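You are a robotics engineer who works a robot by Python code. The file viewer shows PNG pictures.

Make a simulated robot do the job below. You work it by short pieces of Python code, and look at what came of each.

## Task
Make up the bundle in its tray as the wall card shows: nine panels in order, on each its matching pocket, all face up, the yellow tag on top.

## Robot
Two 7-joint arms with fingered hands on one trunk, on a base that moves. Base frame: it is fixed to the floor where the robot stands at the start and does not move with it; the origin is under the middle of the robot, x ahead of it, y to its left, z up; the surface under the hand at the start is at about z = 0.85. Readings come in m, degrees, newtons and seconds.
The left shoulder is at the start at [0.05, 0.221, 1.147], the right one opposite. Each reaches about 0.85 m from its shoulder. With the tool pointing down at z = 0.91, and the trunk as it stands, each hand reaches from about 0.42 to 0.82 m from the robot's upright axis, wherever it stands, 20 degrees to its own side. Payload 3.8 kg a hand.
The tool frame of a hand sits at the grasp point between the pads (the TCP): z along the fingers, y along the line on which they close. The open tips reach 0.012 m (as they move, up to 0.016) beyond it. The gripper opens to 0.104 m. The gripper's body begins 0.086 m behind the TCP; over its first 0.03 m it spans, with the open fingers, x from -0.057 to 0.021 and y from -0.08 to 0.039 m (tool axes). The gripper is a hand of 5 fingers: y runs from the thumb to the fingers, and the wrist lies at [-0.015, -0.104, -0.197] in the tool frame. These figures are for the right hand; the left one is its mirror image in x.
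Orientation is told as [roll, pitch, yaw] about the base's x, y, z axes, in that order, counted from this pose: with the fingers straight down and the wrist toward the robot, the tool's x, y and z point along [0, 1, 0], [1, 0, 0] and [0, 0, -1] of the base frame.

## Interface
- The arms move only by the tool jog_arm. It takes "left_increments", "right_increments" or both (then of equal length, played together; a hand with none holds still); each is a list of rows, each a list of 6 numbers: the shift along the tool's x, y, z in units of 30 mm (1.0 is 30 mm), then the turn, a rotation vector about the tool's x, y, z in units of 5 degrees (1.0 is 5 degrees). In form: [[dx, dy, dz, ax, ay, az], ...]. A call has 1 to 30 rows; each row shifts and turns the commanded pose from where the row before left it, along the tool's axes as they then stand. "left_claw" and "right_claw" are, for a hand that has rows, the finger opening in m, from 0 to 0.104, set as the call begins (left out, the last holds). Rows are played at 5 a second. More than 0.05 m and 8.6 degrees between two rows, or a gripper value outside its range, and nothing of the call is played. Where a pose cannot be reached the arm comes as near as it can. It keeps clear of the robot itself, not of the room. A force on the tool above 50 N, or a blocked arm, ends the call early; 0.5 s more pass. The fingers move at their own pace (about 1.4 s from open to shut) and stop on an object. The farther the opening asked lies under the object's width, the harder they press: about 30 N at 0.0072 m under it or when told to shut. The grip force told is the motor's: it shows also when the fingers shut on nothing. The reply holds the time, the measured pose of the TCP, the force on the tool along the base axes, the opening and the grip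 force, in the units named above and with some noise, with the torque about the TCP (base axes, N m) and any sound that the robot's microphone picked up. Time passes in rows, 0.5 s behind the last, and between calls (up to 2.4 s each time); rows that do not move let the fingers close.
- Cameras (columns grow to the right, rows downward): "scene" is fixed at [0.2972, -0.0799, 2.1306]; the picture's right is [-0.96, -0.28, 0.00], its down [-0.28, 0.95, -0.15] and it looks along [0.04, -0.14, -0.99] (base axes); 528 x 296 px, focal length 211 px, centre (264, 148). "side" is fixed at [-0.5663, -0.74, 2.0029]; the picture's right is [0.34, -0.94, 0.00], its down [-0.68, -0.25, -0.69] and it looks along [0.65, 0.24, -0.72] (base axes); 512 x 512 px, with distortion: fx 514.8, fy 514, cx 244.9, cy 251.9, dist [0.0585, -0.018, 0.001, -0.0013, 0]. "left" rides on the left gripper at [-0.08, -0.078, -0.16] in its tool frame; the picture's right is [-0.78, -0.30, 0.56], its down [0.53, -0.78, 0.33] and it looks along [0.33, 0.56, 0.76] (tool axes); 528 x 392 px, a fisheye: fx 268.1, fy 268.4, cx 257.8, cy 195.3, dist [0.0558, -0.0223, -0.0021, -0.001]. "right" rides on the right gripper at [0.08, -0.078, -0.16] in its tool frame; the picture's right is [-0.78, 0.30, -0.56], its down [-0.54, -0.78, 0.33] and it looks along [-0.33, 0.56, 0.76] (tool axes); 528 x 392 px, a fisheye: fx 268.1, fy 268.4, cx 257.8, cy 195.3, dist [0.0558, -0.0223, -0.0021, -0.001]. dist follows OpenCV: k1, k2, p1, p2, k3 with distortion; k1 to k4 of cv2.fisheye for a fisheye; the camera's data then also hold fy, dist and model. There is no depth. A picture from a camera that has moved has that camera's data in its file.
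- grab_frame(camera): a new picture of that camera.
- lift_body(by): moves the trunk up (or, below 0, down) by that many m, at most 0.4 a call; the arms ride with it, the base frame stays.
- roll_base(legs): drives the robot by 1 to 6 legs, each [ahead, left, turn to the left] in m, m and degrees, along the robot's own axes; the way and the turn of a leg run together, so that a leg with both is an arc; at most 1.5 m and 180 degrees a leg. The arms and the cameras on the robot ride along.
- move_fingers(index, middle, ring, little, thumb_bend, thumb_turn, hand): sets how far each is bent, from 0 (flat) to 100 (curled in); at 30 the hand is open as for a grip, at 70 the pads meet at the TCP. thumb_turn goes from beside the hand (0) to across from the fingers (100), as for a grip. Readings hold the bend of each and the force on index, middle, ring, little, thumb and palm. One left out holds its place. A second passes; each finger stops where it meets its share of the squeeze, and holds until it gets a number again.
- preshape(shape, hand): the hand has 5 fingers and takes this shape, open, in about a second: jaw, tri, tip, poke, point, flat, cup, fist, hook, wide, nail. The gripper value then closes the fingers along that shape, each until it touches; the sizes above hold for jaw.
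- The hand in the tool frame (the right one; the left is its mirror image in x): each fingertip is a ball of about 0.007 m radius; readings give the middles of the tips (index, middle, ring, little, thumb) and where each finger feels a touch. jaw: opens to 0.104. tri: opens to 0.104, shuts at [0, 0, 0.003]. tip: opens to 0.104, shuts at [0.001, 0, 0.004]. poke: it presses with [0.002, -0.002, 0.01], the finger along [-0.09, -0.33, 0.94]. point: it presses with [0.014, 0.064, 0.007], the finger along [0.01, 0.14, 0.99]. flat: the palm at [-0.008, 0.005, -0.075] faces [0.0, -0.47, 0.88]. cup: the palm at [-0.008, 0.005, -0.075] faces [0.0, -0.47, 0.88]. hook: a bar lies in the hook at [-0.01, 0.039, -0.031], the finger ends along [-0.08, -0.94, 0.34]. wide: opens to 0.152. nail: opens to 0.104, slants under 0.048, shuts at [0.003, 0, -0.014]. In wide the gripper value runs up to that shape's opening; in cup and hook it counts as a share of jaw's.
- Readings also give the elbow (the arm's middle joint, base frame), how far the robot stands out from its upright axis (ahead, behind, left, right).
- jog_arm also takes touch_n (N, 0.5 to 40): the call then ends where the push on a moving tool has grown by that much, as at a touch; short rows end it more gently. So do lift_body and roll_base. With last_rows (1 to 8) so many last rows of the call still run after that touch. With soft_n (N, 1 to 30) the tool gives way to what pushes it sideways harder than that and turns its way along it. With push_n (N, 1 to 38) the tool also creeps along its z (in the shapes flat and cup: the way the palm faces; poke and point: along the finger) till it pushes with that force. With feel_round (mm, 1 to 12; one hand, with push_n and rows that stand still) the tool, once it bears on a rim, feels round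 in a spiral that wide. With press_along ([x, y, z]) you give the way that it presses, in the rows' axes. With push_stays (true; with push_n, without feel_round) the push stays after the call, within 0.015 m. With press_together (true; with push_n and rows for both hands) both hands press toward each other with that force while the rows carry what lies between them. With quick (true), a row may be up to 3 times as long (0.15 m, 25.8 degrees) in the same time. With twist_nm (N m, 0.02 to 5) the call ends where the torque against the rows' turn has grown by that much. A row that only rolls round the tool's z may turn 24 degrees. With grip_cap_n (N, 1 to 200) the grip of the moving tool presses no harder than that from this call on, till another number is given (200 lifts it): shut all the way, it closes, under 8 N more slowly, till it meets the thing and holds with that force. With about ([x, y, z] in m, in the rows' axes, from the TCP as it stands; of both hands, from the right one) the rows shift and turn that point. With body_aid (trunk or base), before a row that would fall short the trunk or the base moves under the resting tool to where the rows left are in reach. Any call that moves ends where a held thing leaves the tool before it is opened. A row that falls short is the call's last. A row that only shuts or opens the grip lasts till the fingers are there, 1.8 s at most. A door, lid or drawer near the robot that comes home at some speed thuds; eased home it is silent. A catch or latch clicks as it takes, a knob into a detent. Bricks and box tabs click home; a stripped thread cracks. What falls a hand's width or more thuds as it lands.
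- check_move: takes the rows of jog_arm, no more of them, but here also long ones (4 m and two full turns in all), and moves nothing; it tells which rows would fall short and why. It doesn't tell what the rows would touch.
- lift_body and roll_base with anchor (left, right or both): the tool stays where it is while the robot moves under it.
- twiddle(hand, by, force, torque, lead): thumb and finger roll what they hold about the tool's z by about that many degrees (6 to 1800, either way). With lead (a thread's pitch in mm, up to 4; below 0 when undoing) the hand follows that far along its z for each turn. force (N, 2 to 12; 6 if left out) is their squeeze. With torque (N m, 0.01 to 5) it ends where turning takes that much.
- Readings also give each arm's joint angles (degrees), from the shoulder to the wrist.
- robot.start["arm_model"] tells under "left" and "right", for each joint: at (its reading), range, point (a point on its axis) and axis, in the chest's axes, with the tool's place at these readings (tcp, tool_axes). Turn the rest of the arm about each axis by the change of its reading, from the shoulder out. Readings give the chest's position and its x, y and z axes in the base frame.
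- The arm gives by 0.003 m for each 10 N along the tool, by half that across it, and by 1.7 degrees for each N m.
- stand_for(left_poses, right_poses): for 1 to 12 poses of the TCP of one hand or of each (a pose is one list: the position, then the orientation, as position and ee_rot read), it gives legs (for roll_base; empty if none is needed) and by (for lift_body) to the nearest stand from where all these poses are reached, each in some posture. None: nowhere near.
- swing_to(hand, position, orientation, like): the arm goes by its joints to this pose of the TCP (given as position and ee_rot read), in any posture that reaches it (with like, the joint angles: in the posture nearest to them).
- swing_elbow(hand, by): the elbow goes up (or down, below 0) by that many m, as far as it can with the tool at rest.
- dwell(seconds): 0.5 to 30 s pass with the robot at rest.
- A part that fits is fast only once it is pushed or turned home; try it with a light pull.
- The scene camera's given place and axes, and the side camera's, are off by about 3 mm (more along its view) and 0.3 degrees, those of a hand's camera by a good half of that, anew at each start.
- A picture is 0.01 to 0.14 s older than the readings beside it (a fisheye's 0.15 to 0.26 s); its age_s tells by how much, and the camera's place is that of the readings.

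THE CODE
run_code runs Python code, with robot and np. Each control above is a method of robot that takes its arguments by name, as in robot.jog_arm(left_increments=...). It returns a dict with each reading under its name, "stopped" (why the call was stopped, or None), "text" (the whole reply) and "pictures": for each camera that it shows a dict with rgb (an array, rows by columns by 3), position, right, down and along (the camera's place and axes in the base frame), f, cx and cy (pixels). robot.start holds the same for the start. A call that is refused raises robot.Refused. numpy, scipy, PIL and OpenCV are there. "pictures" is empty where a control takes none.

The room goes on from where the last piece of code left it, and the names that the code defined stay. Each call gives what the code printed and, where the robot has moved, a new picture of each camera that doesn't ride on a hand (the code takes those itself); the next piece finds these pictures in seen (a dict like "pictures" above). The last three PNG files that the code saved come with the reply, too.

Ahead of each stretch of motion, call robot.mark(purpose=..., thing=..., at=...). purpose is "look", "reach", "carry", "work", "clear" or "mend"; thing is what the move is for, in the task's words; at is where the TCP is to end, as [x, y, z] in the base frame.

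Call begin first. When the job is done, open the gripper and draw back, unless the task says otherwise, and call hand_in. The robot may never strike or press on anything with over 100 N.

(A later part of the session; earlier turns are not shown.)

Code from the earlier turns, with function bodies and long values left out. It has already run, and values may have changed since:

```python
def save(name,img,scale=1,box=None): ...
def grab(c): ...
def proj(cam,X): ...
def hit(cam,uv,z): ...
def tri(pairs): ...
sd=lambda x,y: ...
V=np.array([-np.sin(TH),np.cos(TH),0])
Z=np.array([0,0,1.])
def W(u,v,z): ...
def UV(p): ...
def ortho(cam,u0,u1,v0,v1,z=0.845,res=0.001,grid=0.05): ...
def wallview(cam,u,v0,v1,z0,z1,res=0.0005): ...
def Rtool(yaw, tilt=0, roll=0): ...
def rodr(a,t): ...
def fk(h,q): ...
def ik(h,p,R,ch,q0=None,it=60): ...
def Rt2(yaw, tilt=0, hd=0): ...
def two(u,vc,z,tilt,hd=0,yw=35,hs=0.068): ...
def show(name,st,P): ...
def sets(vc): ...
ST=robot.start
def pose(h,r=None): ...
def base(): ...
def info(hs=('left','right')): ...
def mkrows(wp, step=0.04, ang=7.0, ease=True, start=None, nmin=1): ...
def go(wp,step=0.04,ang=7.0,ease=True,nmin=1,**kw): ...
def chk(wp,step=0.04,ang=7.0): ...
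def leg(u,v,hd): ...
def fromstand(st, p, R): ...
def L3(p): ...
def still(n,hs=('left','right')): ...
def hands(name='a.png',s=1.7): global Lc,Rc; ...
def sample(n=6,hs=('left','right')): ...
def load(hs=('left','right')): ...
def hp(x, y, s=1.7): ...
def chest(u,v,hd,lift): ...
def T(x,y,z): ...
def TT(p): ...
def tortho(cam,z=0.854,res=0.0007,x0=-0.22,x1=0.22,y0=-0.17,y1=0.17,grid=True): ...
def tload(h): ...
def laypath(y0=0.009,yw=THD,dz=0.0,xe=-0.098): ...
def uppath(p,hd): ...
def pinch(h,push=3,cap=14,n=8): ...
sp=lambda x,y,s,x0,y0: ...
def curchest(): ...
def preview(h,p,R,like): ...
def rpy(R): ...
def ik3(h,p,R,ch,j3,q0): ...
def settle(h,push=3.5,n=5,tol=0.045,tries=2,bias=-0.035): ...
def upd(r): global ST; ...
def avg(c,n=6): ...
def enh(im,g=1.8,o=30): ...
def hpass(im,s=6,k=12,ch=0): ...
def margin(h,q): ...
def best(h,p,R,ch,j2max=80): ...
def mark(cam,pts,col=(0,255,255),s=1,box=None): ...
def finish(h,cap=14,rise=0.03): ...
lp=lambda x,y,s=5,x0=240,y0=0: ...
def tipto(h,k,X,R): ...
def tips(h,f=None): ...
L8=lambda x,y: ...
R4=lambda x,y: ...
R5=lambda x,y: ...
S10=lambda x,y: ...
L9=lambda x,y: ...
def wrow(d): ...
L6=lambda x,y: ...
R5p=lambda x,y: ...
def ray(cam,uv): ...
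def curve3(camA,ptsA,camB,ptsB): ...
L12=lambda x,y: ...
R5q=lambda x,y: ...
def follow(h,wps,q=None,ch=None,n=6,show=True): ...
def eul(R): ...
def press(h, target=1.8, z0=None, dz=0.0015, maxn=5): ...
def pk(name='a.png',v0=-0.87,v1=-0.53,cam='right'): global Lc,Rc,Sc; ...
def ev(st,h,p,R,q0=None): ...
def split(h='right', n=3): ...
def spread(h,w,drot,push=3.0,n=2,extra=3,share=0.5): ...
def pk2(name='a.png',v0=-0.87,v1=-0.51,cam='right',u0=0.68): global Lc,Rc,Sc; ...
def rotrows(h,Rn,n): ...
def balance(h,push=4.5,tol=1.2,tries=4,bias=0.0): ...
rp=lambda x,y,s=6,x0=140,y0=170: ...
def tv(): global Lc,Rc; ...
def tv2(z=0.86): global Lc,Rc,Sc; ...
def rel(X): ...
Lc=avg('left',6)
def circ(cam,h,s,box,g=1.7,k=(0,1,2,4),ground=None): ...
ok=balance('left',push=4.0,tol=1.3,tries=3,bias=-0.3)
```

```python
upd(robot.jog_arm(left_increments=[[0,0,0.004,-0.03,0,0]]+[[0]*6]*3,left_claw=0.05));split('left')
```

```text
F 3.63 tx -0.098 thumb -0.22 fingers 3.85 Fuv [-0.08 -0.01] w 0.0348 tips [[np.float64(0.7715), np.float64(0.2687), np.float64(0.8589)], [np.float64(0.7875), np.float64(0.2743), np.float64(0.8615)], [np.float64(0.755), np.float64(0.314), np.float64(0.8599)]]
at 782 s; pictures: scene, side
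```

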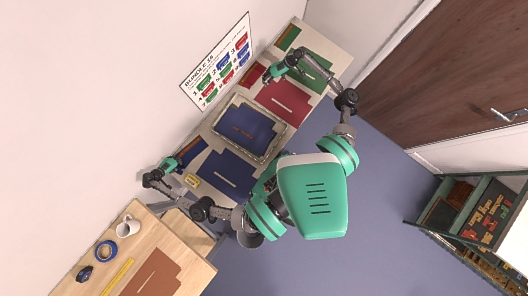

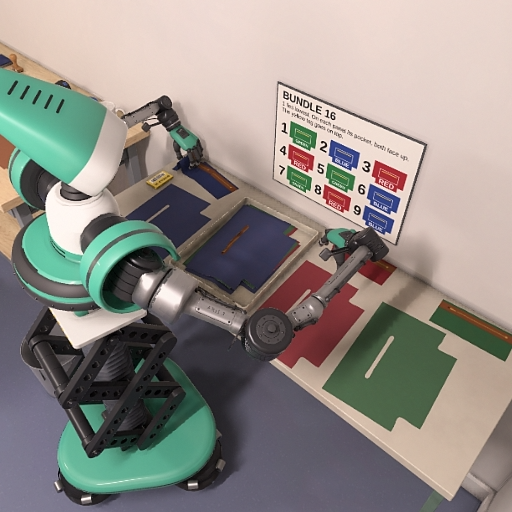

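```python
pk2('a.png',0.0,0.40,'left');save('b.png',enh(Lc['rgb'],1.6,0),4,(160,90,420,380))
```

```text
at 782 s; pictures: a.png, b.png
```

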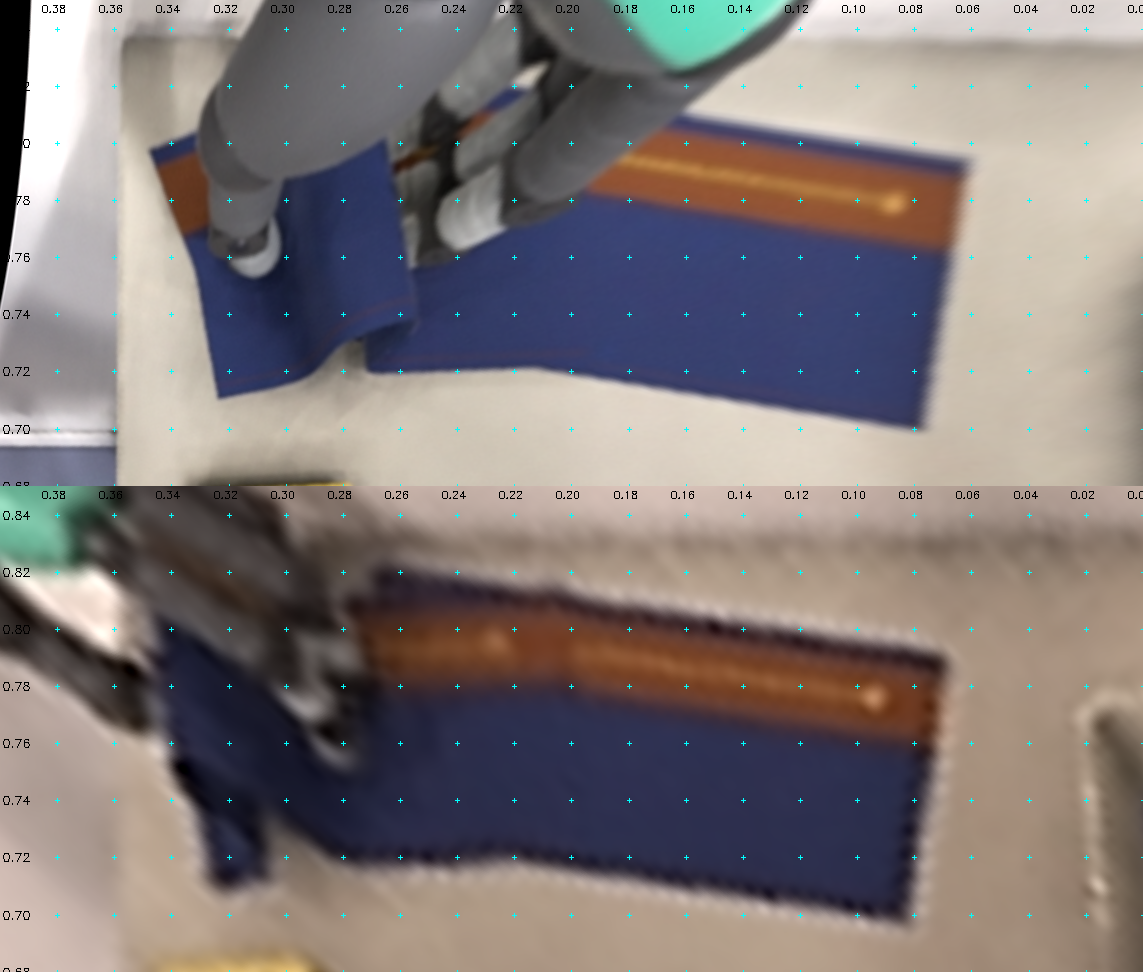

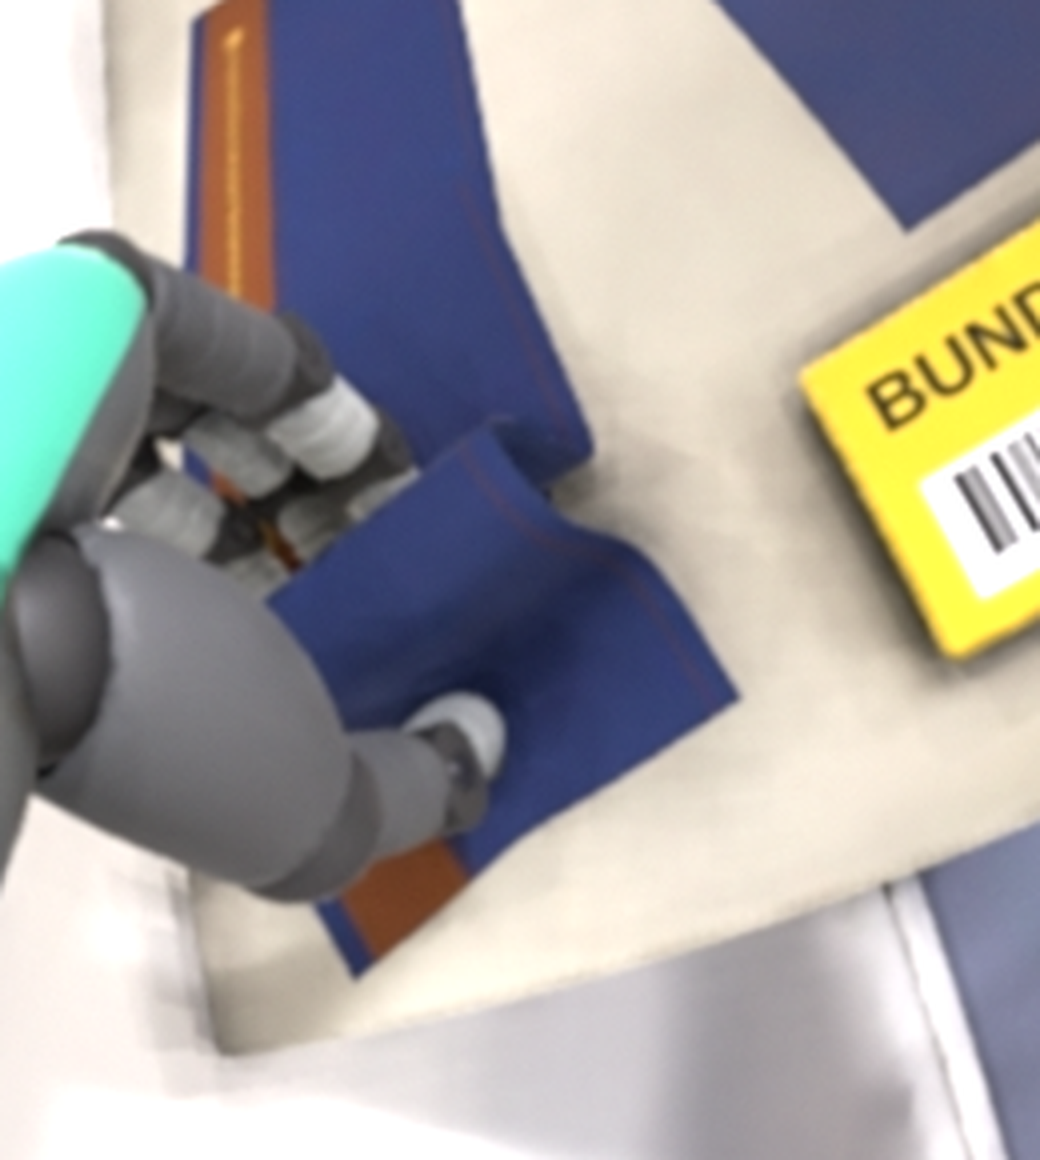

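```python
upd(robot.jog_arm(left_increments=[[0,0,-0.1,-0.1,0,0]]+[[0]*6]*5,left_claw=0.0,grip_cap_n=6))
print(ST['left_gripper_width'],ST['left_grasp_force'])
if ST['left_grasp_force']<4.5 or ST['left_gripper_width']>0.014:
    upd(robot.jog_arm(**still(3,['left'])));print(ST['left_gripper_width'],ST['left_grasp_force'])
robot.mark(purpose='carry',thing='blue pocket',at=[float(x) for x in T(-0.06,0.015,0.878)])
p,R=pose('left')
go({'left':[(p+0.025*Z-0.004*V,R),(W(0.75,0.27,0.94),Rtool(-82,3,1))]},step=0.02);info(['left'])
```

```text
0.0145 6.4
0.0074 5.6
t 786.8 base [  0.135  -0.044 -11.4  ] chest [0.1018, -0.0867, 1.2153] [0.8324, -0.5487, -0.0775]
left uvz [0.7515 0.2697 0.9414] rot [  0.8  -3.1 -81.9] F [0.8, -0.4, -0.6] w 0.0072 g 6.0 ff [0.0, 0.1, 0.0, 0.0, 0.0, 0.1] q [ 60  53 -38  51 100 -88 -82] el [0.42 0.35 1.12]
at 787 s; pictures: scene, side
```

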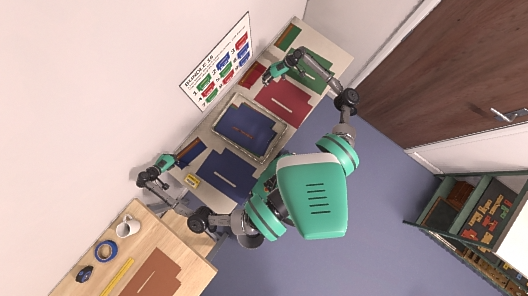

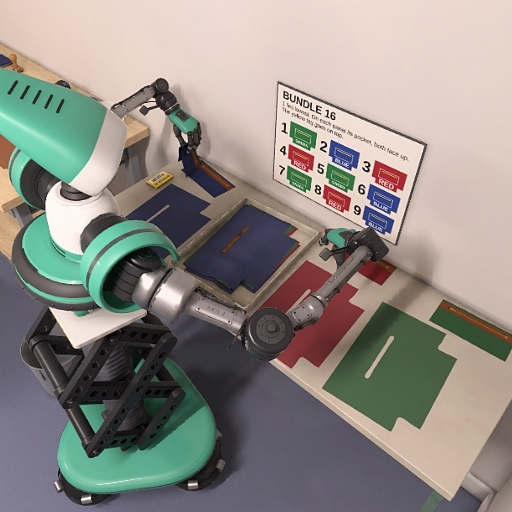

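```python
Lc=avg('left',3);Sc=avg('side',4)
save('a.png',enh(Lc['rgb'],1.6,0),2.5);save('b.png',enh(Sc['rgb'],1.3,0),8,(140,110,270,230))
```

```text
at 787 s; pictures: a.png, b.png
```

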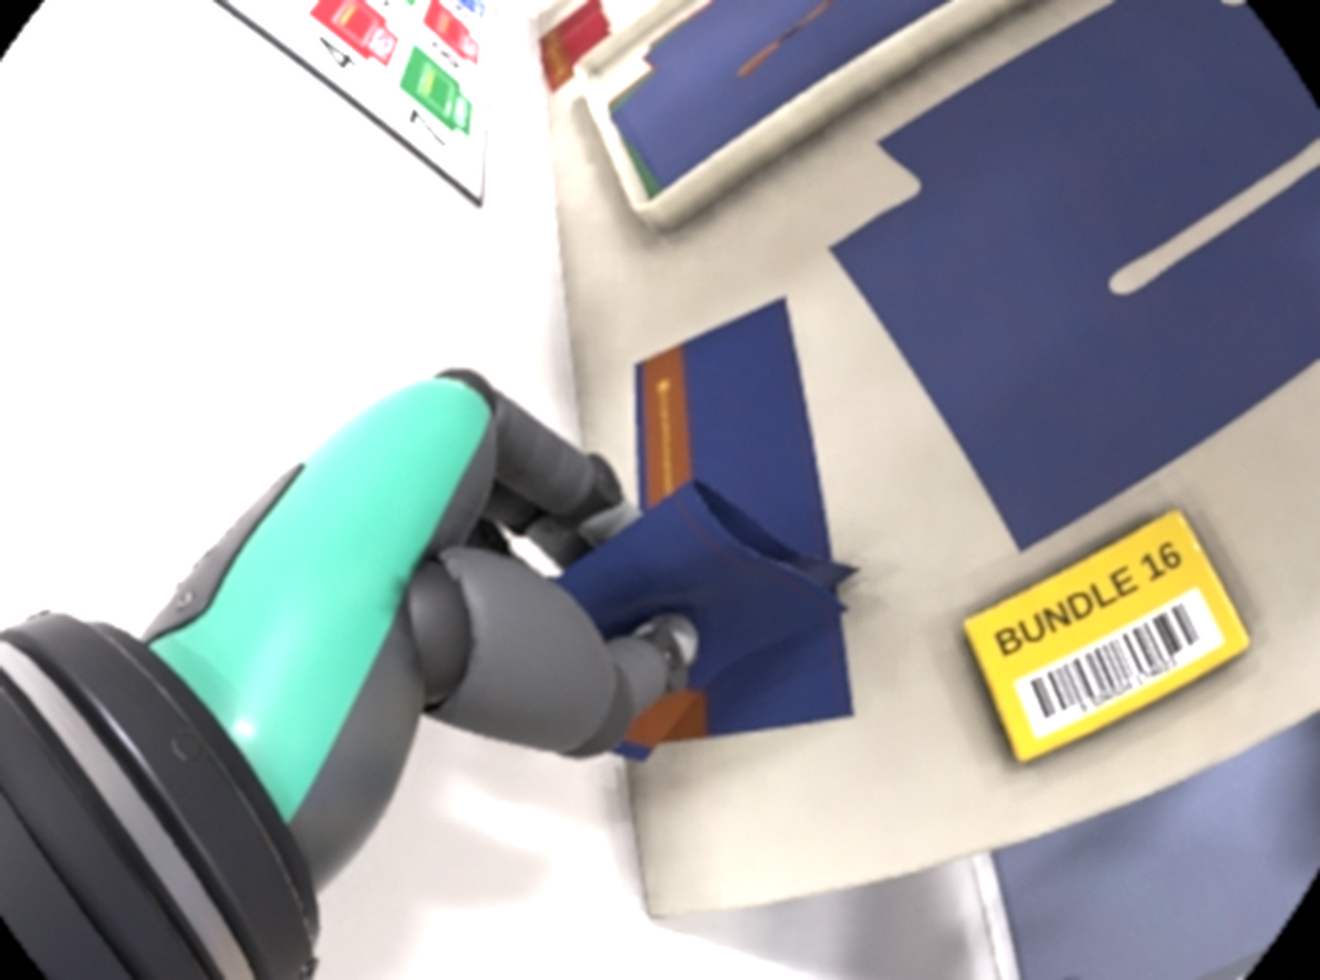

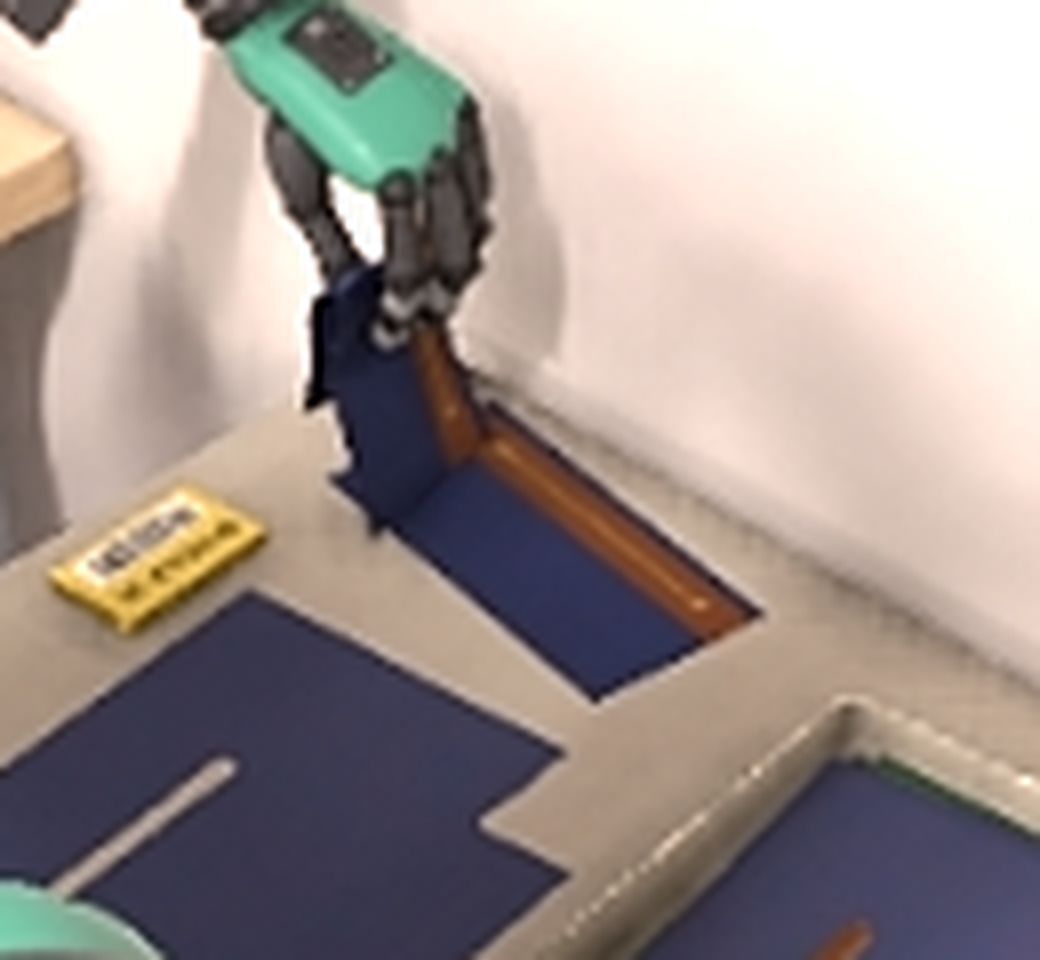

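```python
for st in [(0.085,-0.27,2),(0.09,-0.28,6),(0.095,-0.285,9)]:
    ch=chest(*st,0.06);print(st)
    q,e,el=ik('right',*pose('right'),ch,q0=[52,74,-49,112,96,-51,-22])
    pp=W(0.444,-0.703,0.8645)
    for p,R in [(W(0.52,-0.60,0.96),Rtool(30,4,0)),(pp,Rtool(5.5,0.5,0))]+uppath(pp,5.5)[-1:]:
        q,e,el=ik('right',p,R,ch,q0=q);print('  ',np.round(UV(p),3),np.round(q),round(e,4),np.round(UV(el),2))
    q,e,el=ik('right',W(0.772,-0.77,0.863),Rtool(-85,1.5,11),ch,q0=[61,48,-55,50,28,-74,103]);print('   pocket',np.round(q),round(e,4))
    q,e,el=ik('left',T(-0.11,0.015,0.91),Rtool(9,-8,0),ch,q0=[49,38,-60,121,30,-90,60]);print('   Llay',np.round(q),round(e,4))
```

```text
(0.085, -0.27, 2)
   [ 0.52 -0.6   0.96] [ 39. 102. -51. 122.  96. -31.  -8.] 0.0 [ 0.13 -0.78  1.25]
   [ 0.444 -0.703  0.864] [ 41. 111. -77. 122.  55. -14.  39.] 0.0001 [ 0.1  -0.77  1.28]
   [ 0.638 -0.684  1.17 ] [ 16.  97.   1. 104.  87. -45.  15.] 0.0001 [ 0.16 -0.78  1.25]
   pocket [ 74.  25. -58.  15.  23. -62.  92.] 0.0051
   Llay [ 43.  45. -57. 132.  30. -99.  73.] 0.0001
(0.09, -0.28, 6)
   [ 0.52 -0.6   0.96] [ 39. 111. -55. 126.  99. -25.  -7.] 0.0 [ 0.15 -0.78  1.28]
   [ 0.444 -0.703  0.864] [ 56. 117. -92. 126.  52. -15.  39.] 0.0001 [ 0.09 -0.78  1.27]
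   [ 0.638 -0.684  1.17 ] [ 42. 107. -28. 109.  92. -39.  17.] 0.0002 [ 0.15 -0.78  1.28]
   pocket [ 67.  38. -57.  35.  26. -71.  97.] 0.0
   Llay [ 45.  42. -59. 130.  30. -98.  70.] 0.0
(0.095, -0.285, 9)
   [ 0.52 -0.6   0.96] [ 40. 117. -59. 129. 102. -20.  -9.] 0.0 [ 0.16 -0.77  1.31]
   [ 0.444 -0.703  0.864] [  66.  122. -102.  128.   53.  -17.   33.] 0.0 [ 0.09 -0.78  1.27]
   [ 0.638 -0.684  1.17 ] [ 55. 111. -41. 112.  92. -40.  18.] 0.0 [ 0.15 -0.78  1.28]
   pocket [ 62.  47. -56.  46.  28. -74. 101.] 0.0
   Llay [ 46.  40. -60. 129.  30. -98.  68.] 0.0
at 787 s; pictures: none, as the robot has not moved
```

```python
SC=(0.088,-0.278,6)
pa,Ra=fromstand(SC,T(0.035,0.02,1.005),Rtool(8,10,0));print(UV(pa))
wp=[(W(0.735,0.22,1.0),Rtool(-70,5,0)),(W(0.69,0.08,1.02),Rtool(-38,8,0)),(pa,Ra)]
r=chk({'left':wp})
if 'every row is in reach' in r['text']:
    go({'left':wp})
    r=upd(robot.roll_base(legs=[leg(*SC)],anchor='right'));print(r['stopped']);info()
```

```text
[ 0.67964412 -0.06464782  1.005     ]
every row is in reach
left fingertips at the last pose, as now bent (base frame): [[0.605, -0.325, 1.002], [0.615, -0.311, 1.002], [0.62, -0.295, 1.004], [0.627, -0.282, 1.017], [0.596, -0.313, 1.001]]
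None
t 795.9 base [ 0.088 -0.272  6.6  ] chest [-0.0289, -0.2873, 1.2138] [0.9597, -0.2698, -0.079]
left uvz [ 0.6129 -0.1328  1.0031] rot [  0.1 -10.1   8. ] F [0.7, -0.9, -1.6] w 0.0072 g 5.9 ff [0.0, 0.1, 0.0, 0.0, 0.0, 0.0] q [ 58  34 -56 114  24 -89  59] el [0.29 0.12 1.07]
right uvz [ 0.6099 -0.4378  0.9898] rot [ 0.6 -8.  59.7] F [0.0, -0.2, 0.1] w 0.0994 g 0.0 ff [0.0, 0.0, 0.0, 0.0, 0.0, 0.0] q [ 53  68 -48 107  95 -55 -26] el [ 0.28 -0.74  1.14]
at 796 s; pictures: scene, side
```

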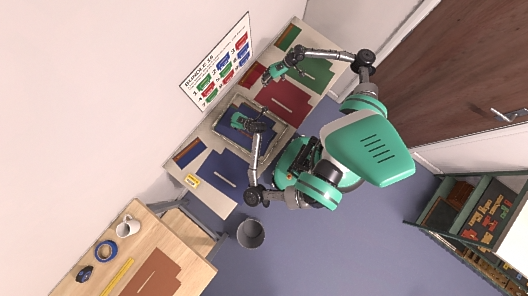

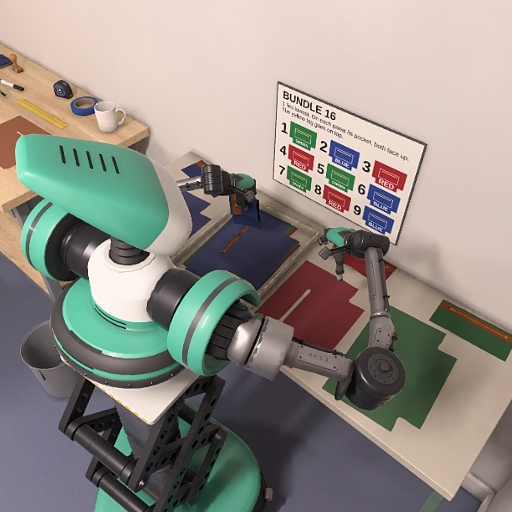

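```python
Lc=avg('left',4);Rc=avg('right',4);Sc=avg('side',5)
save('a.png',enh(Rc['rgb'],2.2,0),8,(130,0,280,130))
save('b.png',enh(Lc['rgb'],2.2,0),5,(180,140,420,340))
save('c.png',enh(Sc['rgb'],1.6,0),9,(200,170,300,280))
```

```text
at 796 s; pictures: a.png, b.png, c.png
```

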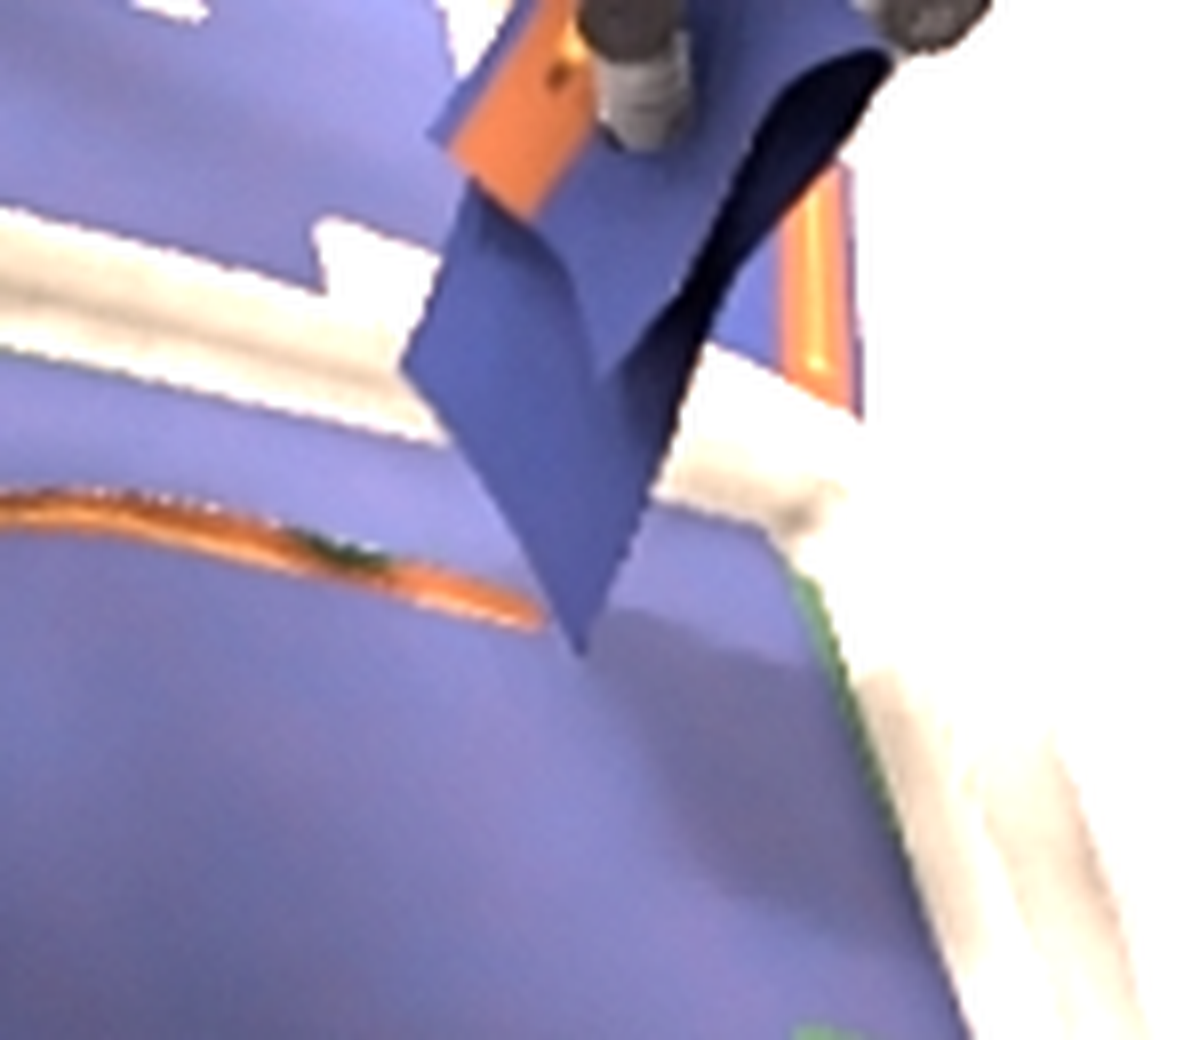

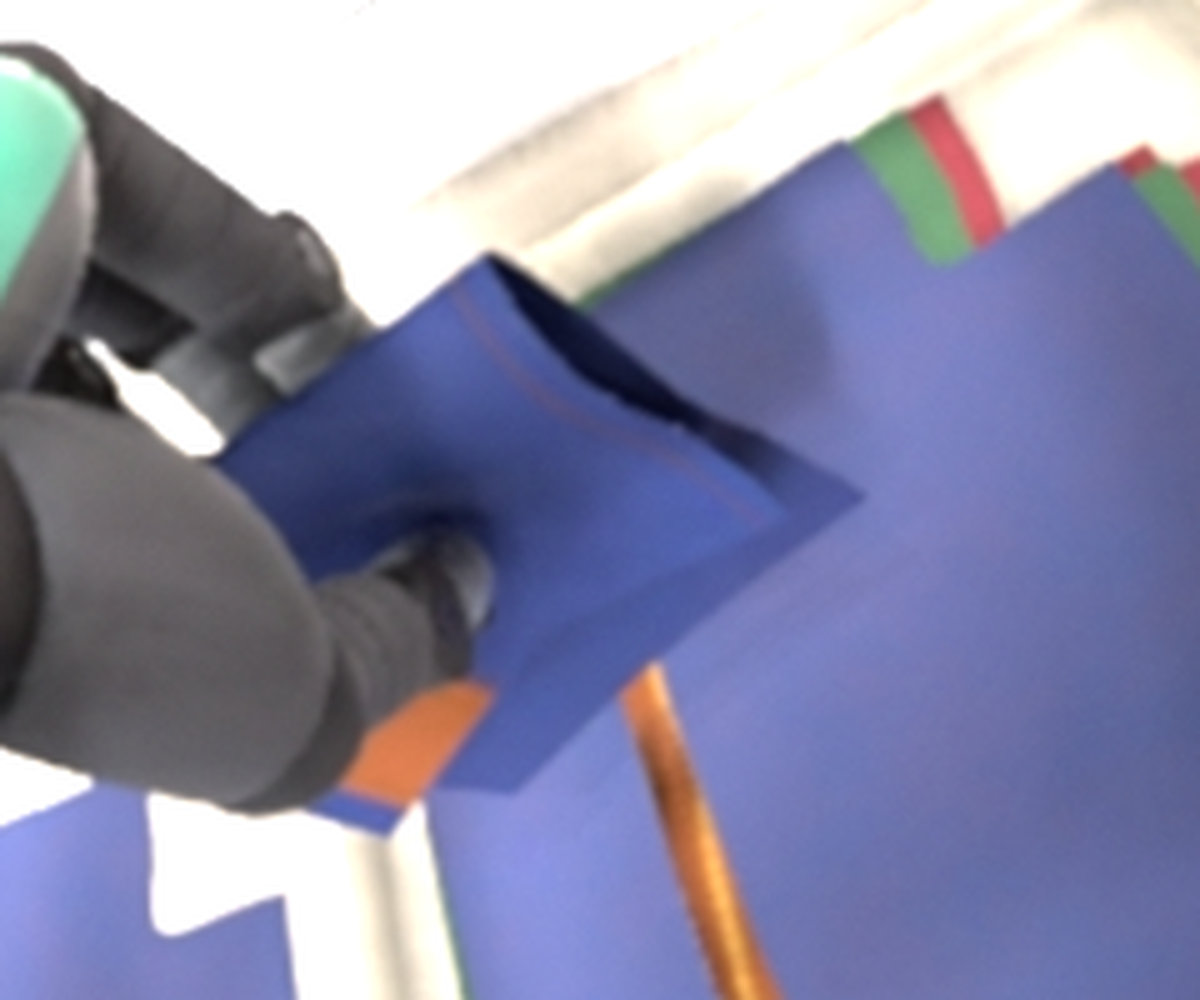

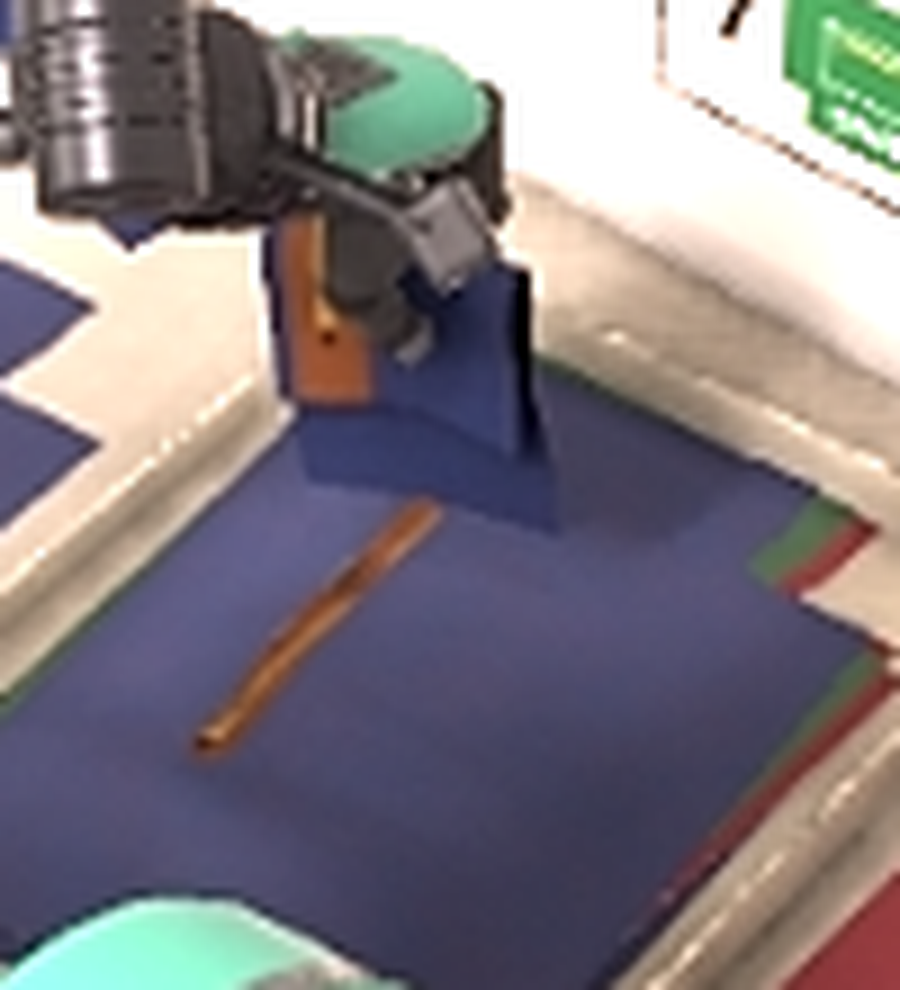

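```python
A=lambda x,y:rp(x,y,8,130,0);B=lambda x,y:lp(x,y,5,180,140);C=lambda x,y:sp(x,y,9,200,170)
for nm,pts in [('far L',[A(400,365),B(517,793),C(308,478)]),('far R',[A(582,657),B(865,494),C(556,532)]),('near L',[A(425,137),B(388,836),C(285,400)]),('near R',[A(605,378),B(785,515),C(515,455)]),('slit far',[A(545,622),B(655,662),C(435,500)])]:
    X,e=tri(pts);print(nm,np.round(TT(X),3),e)
print(np.round(TT(hit(*C(200,752),0.874)),3),np.round(TT(pose('left')[0]),3))
```

```text
far L [0.03  0.071 0.909] [array([-0.3, -0.2]), array([-1.3, -0.2]), array([0.3, 0.4])]
far R [ 0.054 -0.021  0.917] [array([-0.3, -1.1]), array([-2.1,  0.6]), array([0.9, 0.7])]
near L [0.011 0.066 0.962] [array([ 0.4, -0.3]), array([ 0.1, -0.6]), array([-0.2,  0.3])]
near R [ 0.029 -0.019  0.971] [array([-0.4, -0.5]), array([-1.5,  0.4]), array([0.5, 0.3])]
slit far [0.071 0.046 0.875] [array([-3.8, -2.6]), array([-3.3, -8.2]), array([0.4, 1.9])]
[-0.068  0.04   0.874] [0.035 0.022 1.003]
at 796 s; pictures: none, as the robot has not moved
```

```python
Y=0.008
wp=[(T(0.040,Y+0.008,0.975),Rtool(1,11,0)),(T(0.012,Y+0.006,0.952),Rtool(1,6,0)),(T(-0.032,Y+0.003,0.932),Rtool(2,-6,0)),(T(-0.070,Y,0.920),Rtool(3,-17,0))]
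r=chk({'left':wp},step=0.02)
if 'every row is in reach' in r['text']:
    go({'left':wp},step=0.02);info(['left'])
```

```text
every row is in reach
left fingertips at the last pose, as now bent (base frame): [[0.416, -0.341, 0.916], [0.423, -0.326, 0.916], [0.425, -0.31, 0.92], [0.435, -0.297, 0.931], [0.406, -0.331, 0.922]]
t 798.3 base [ 0.088 -0.272  6.6  ] chest [-0.0288, -0.2868, 1.2136] [0.9596, -0.2699, -0.0791]
left uvz [ 0.51   -0.1521  0.9209] rot [ 0.  17.3  3. ] F [-0.2, 0.8, -0.2] w 0.0072 g 5.9 ff [0.0, 0.0, 0.0, 0.0, 0.0, 0.0] q [ 52  34 -56 114  43 -98  57] el [0.28 0.11 1.05]
at 798 s; pictures: scene, side
```

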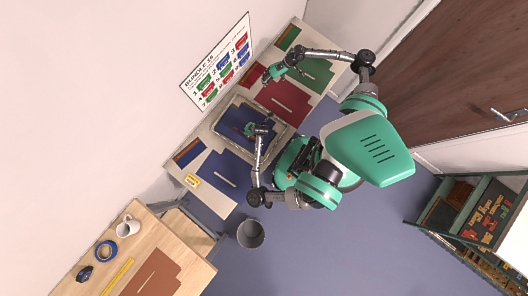

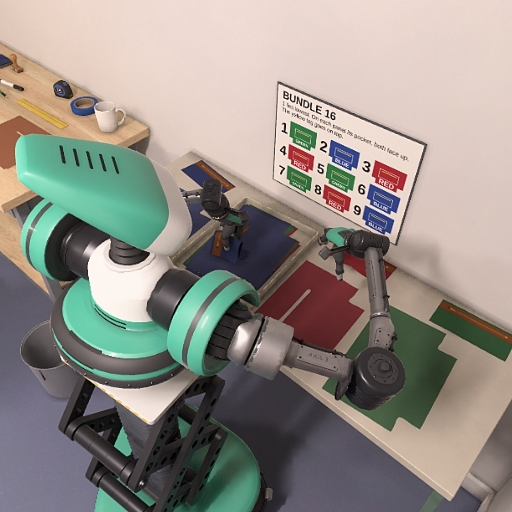

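```python
def tv3(z=0.873):
    global Lc,Rc,Sc
    Lc=avg('left',3);Rc=avg('right',3);Sc=avg('side',4)
    save('a.png',enh(Rc['rgb'],2.0,0),7,(60,10,250,140))
    save('b.png',np.hstack([enh(tortho(Sc,z),1.5,0),enh(tortho(Rc,z),1.8,0),enh(tortho(Lc,z),1.8,0)]),1.2)
tv3()
```

```text
at 798 s; pictures: a.png, b.png
```

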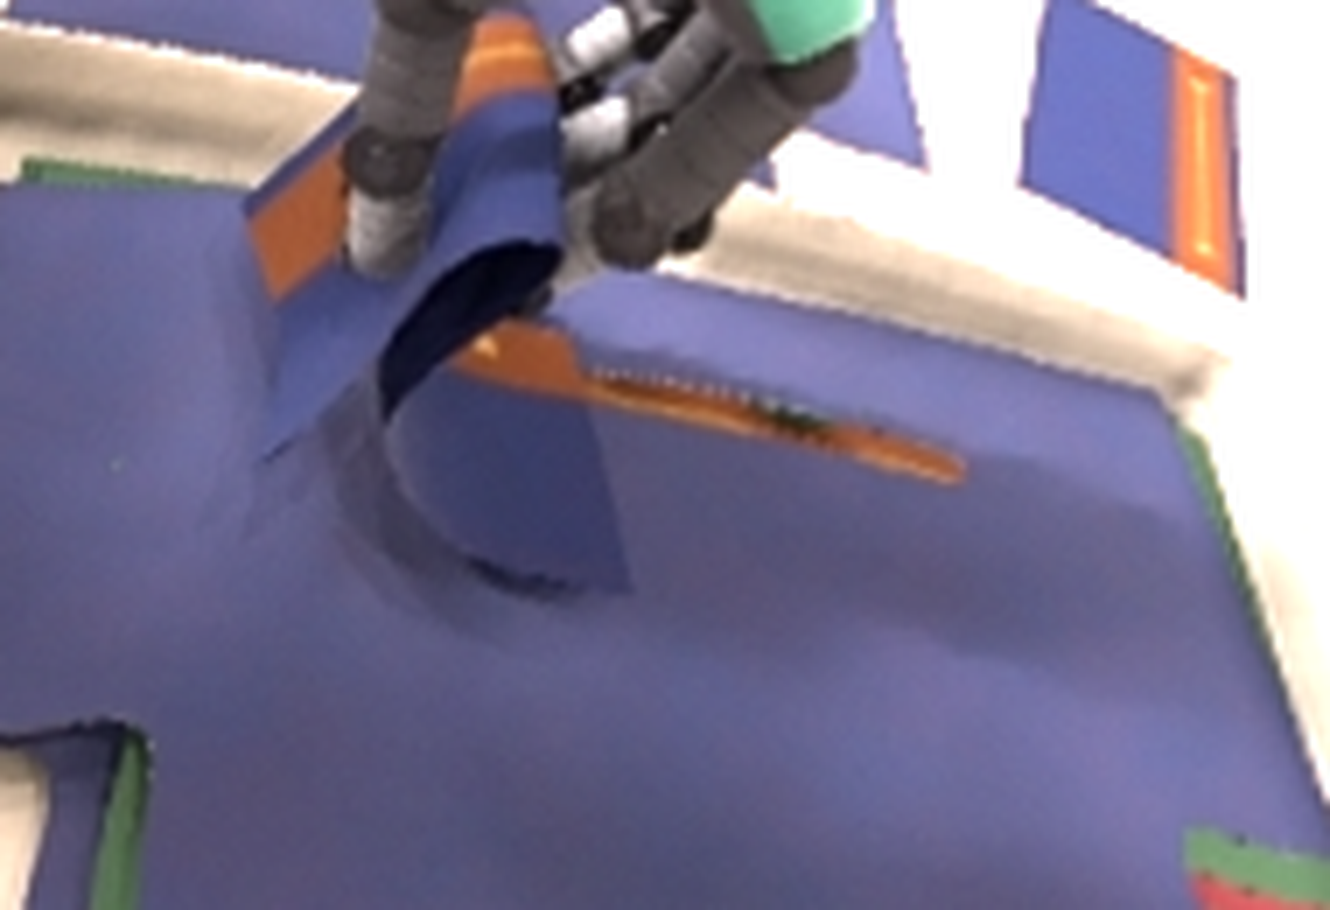

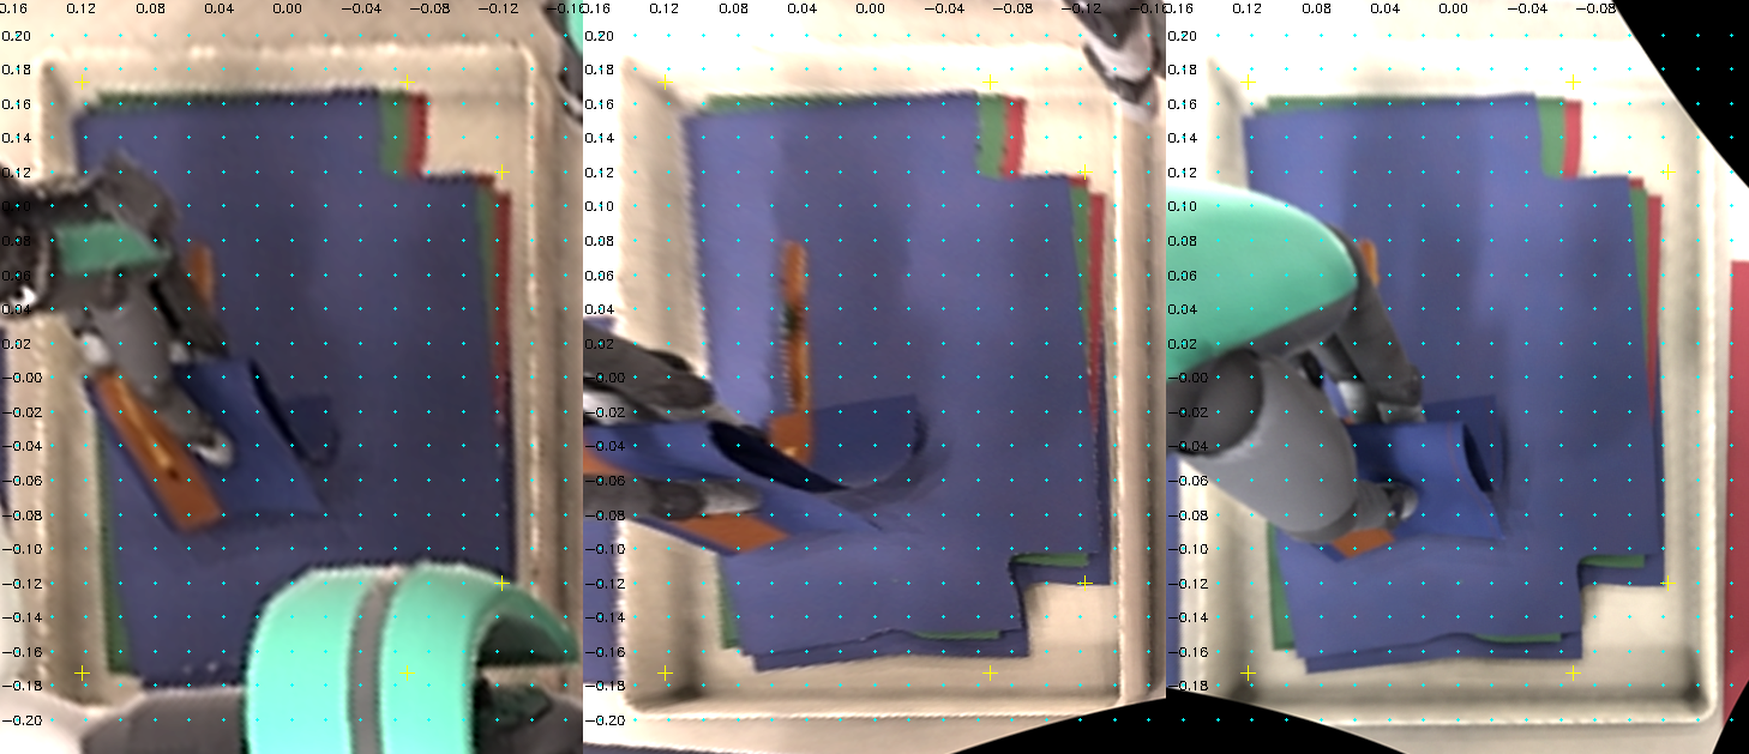

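```python
wp=[(T(-0.071,Y,0.903),Rtool(4,-14,0)),(T(-0.071,Y,0.892),Rtool(5,-4,0)),(T(-0.070,Y,0.886),Rtool(6,3,0))]
go({'left':wp},step=0.01,ang=5);info(['left'])
```

```text
t 800.2 base [ 0.088 -0.272  6.6  ] chest [-0.0287, -0.287, 1.2136] [0.9596, -0.2699, -0.0792]
left uvz [ 0.5077 -0.1545  0.8857] rot [-0.1 -3.   5.8] F [-0.1, 0.2, 0.9] w 0.0072 g 5.7 ff [0.0, 0.1, 0.0, 0.0, 0.0, 0.0] q [ 43  40 -64 125  15 -87  68] el [0.24 0.13 1.03]
at 800 s; pictures: scene, side
```

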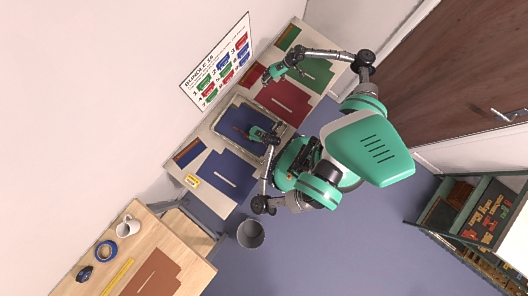

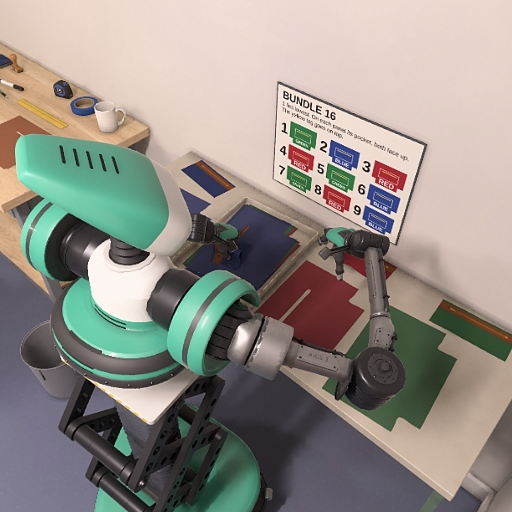

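```python
tv3()
```

```text
at 800 s; pictures: a.png, b.png
```

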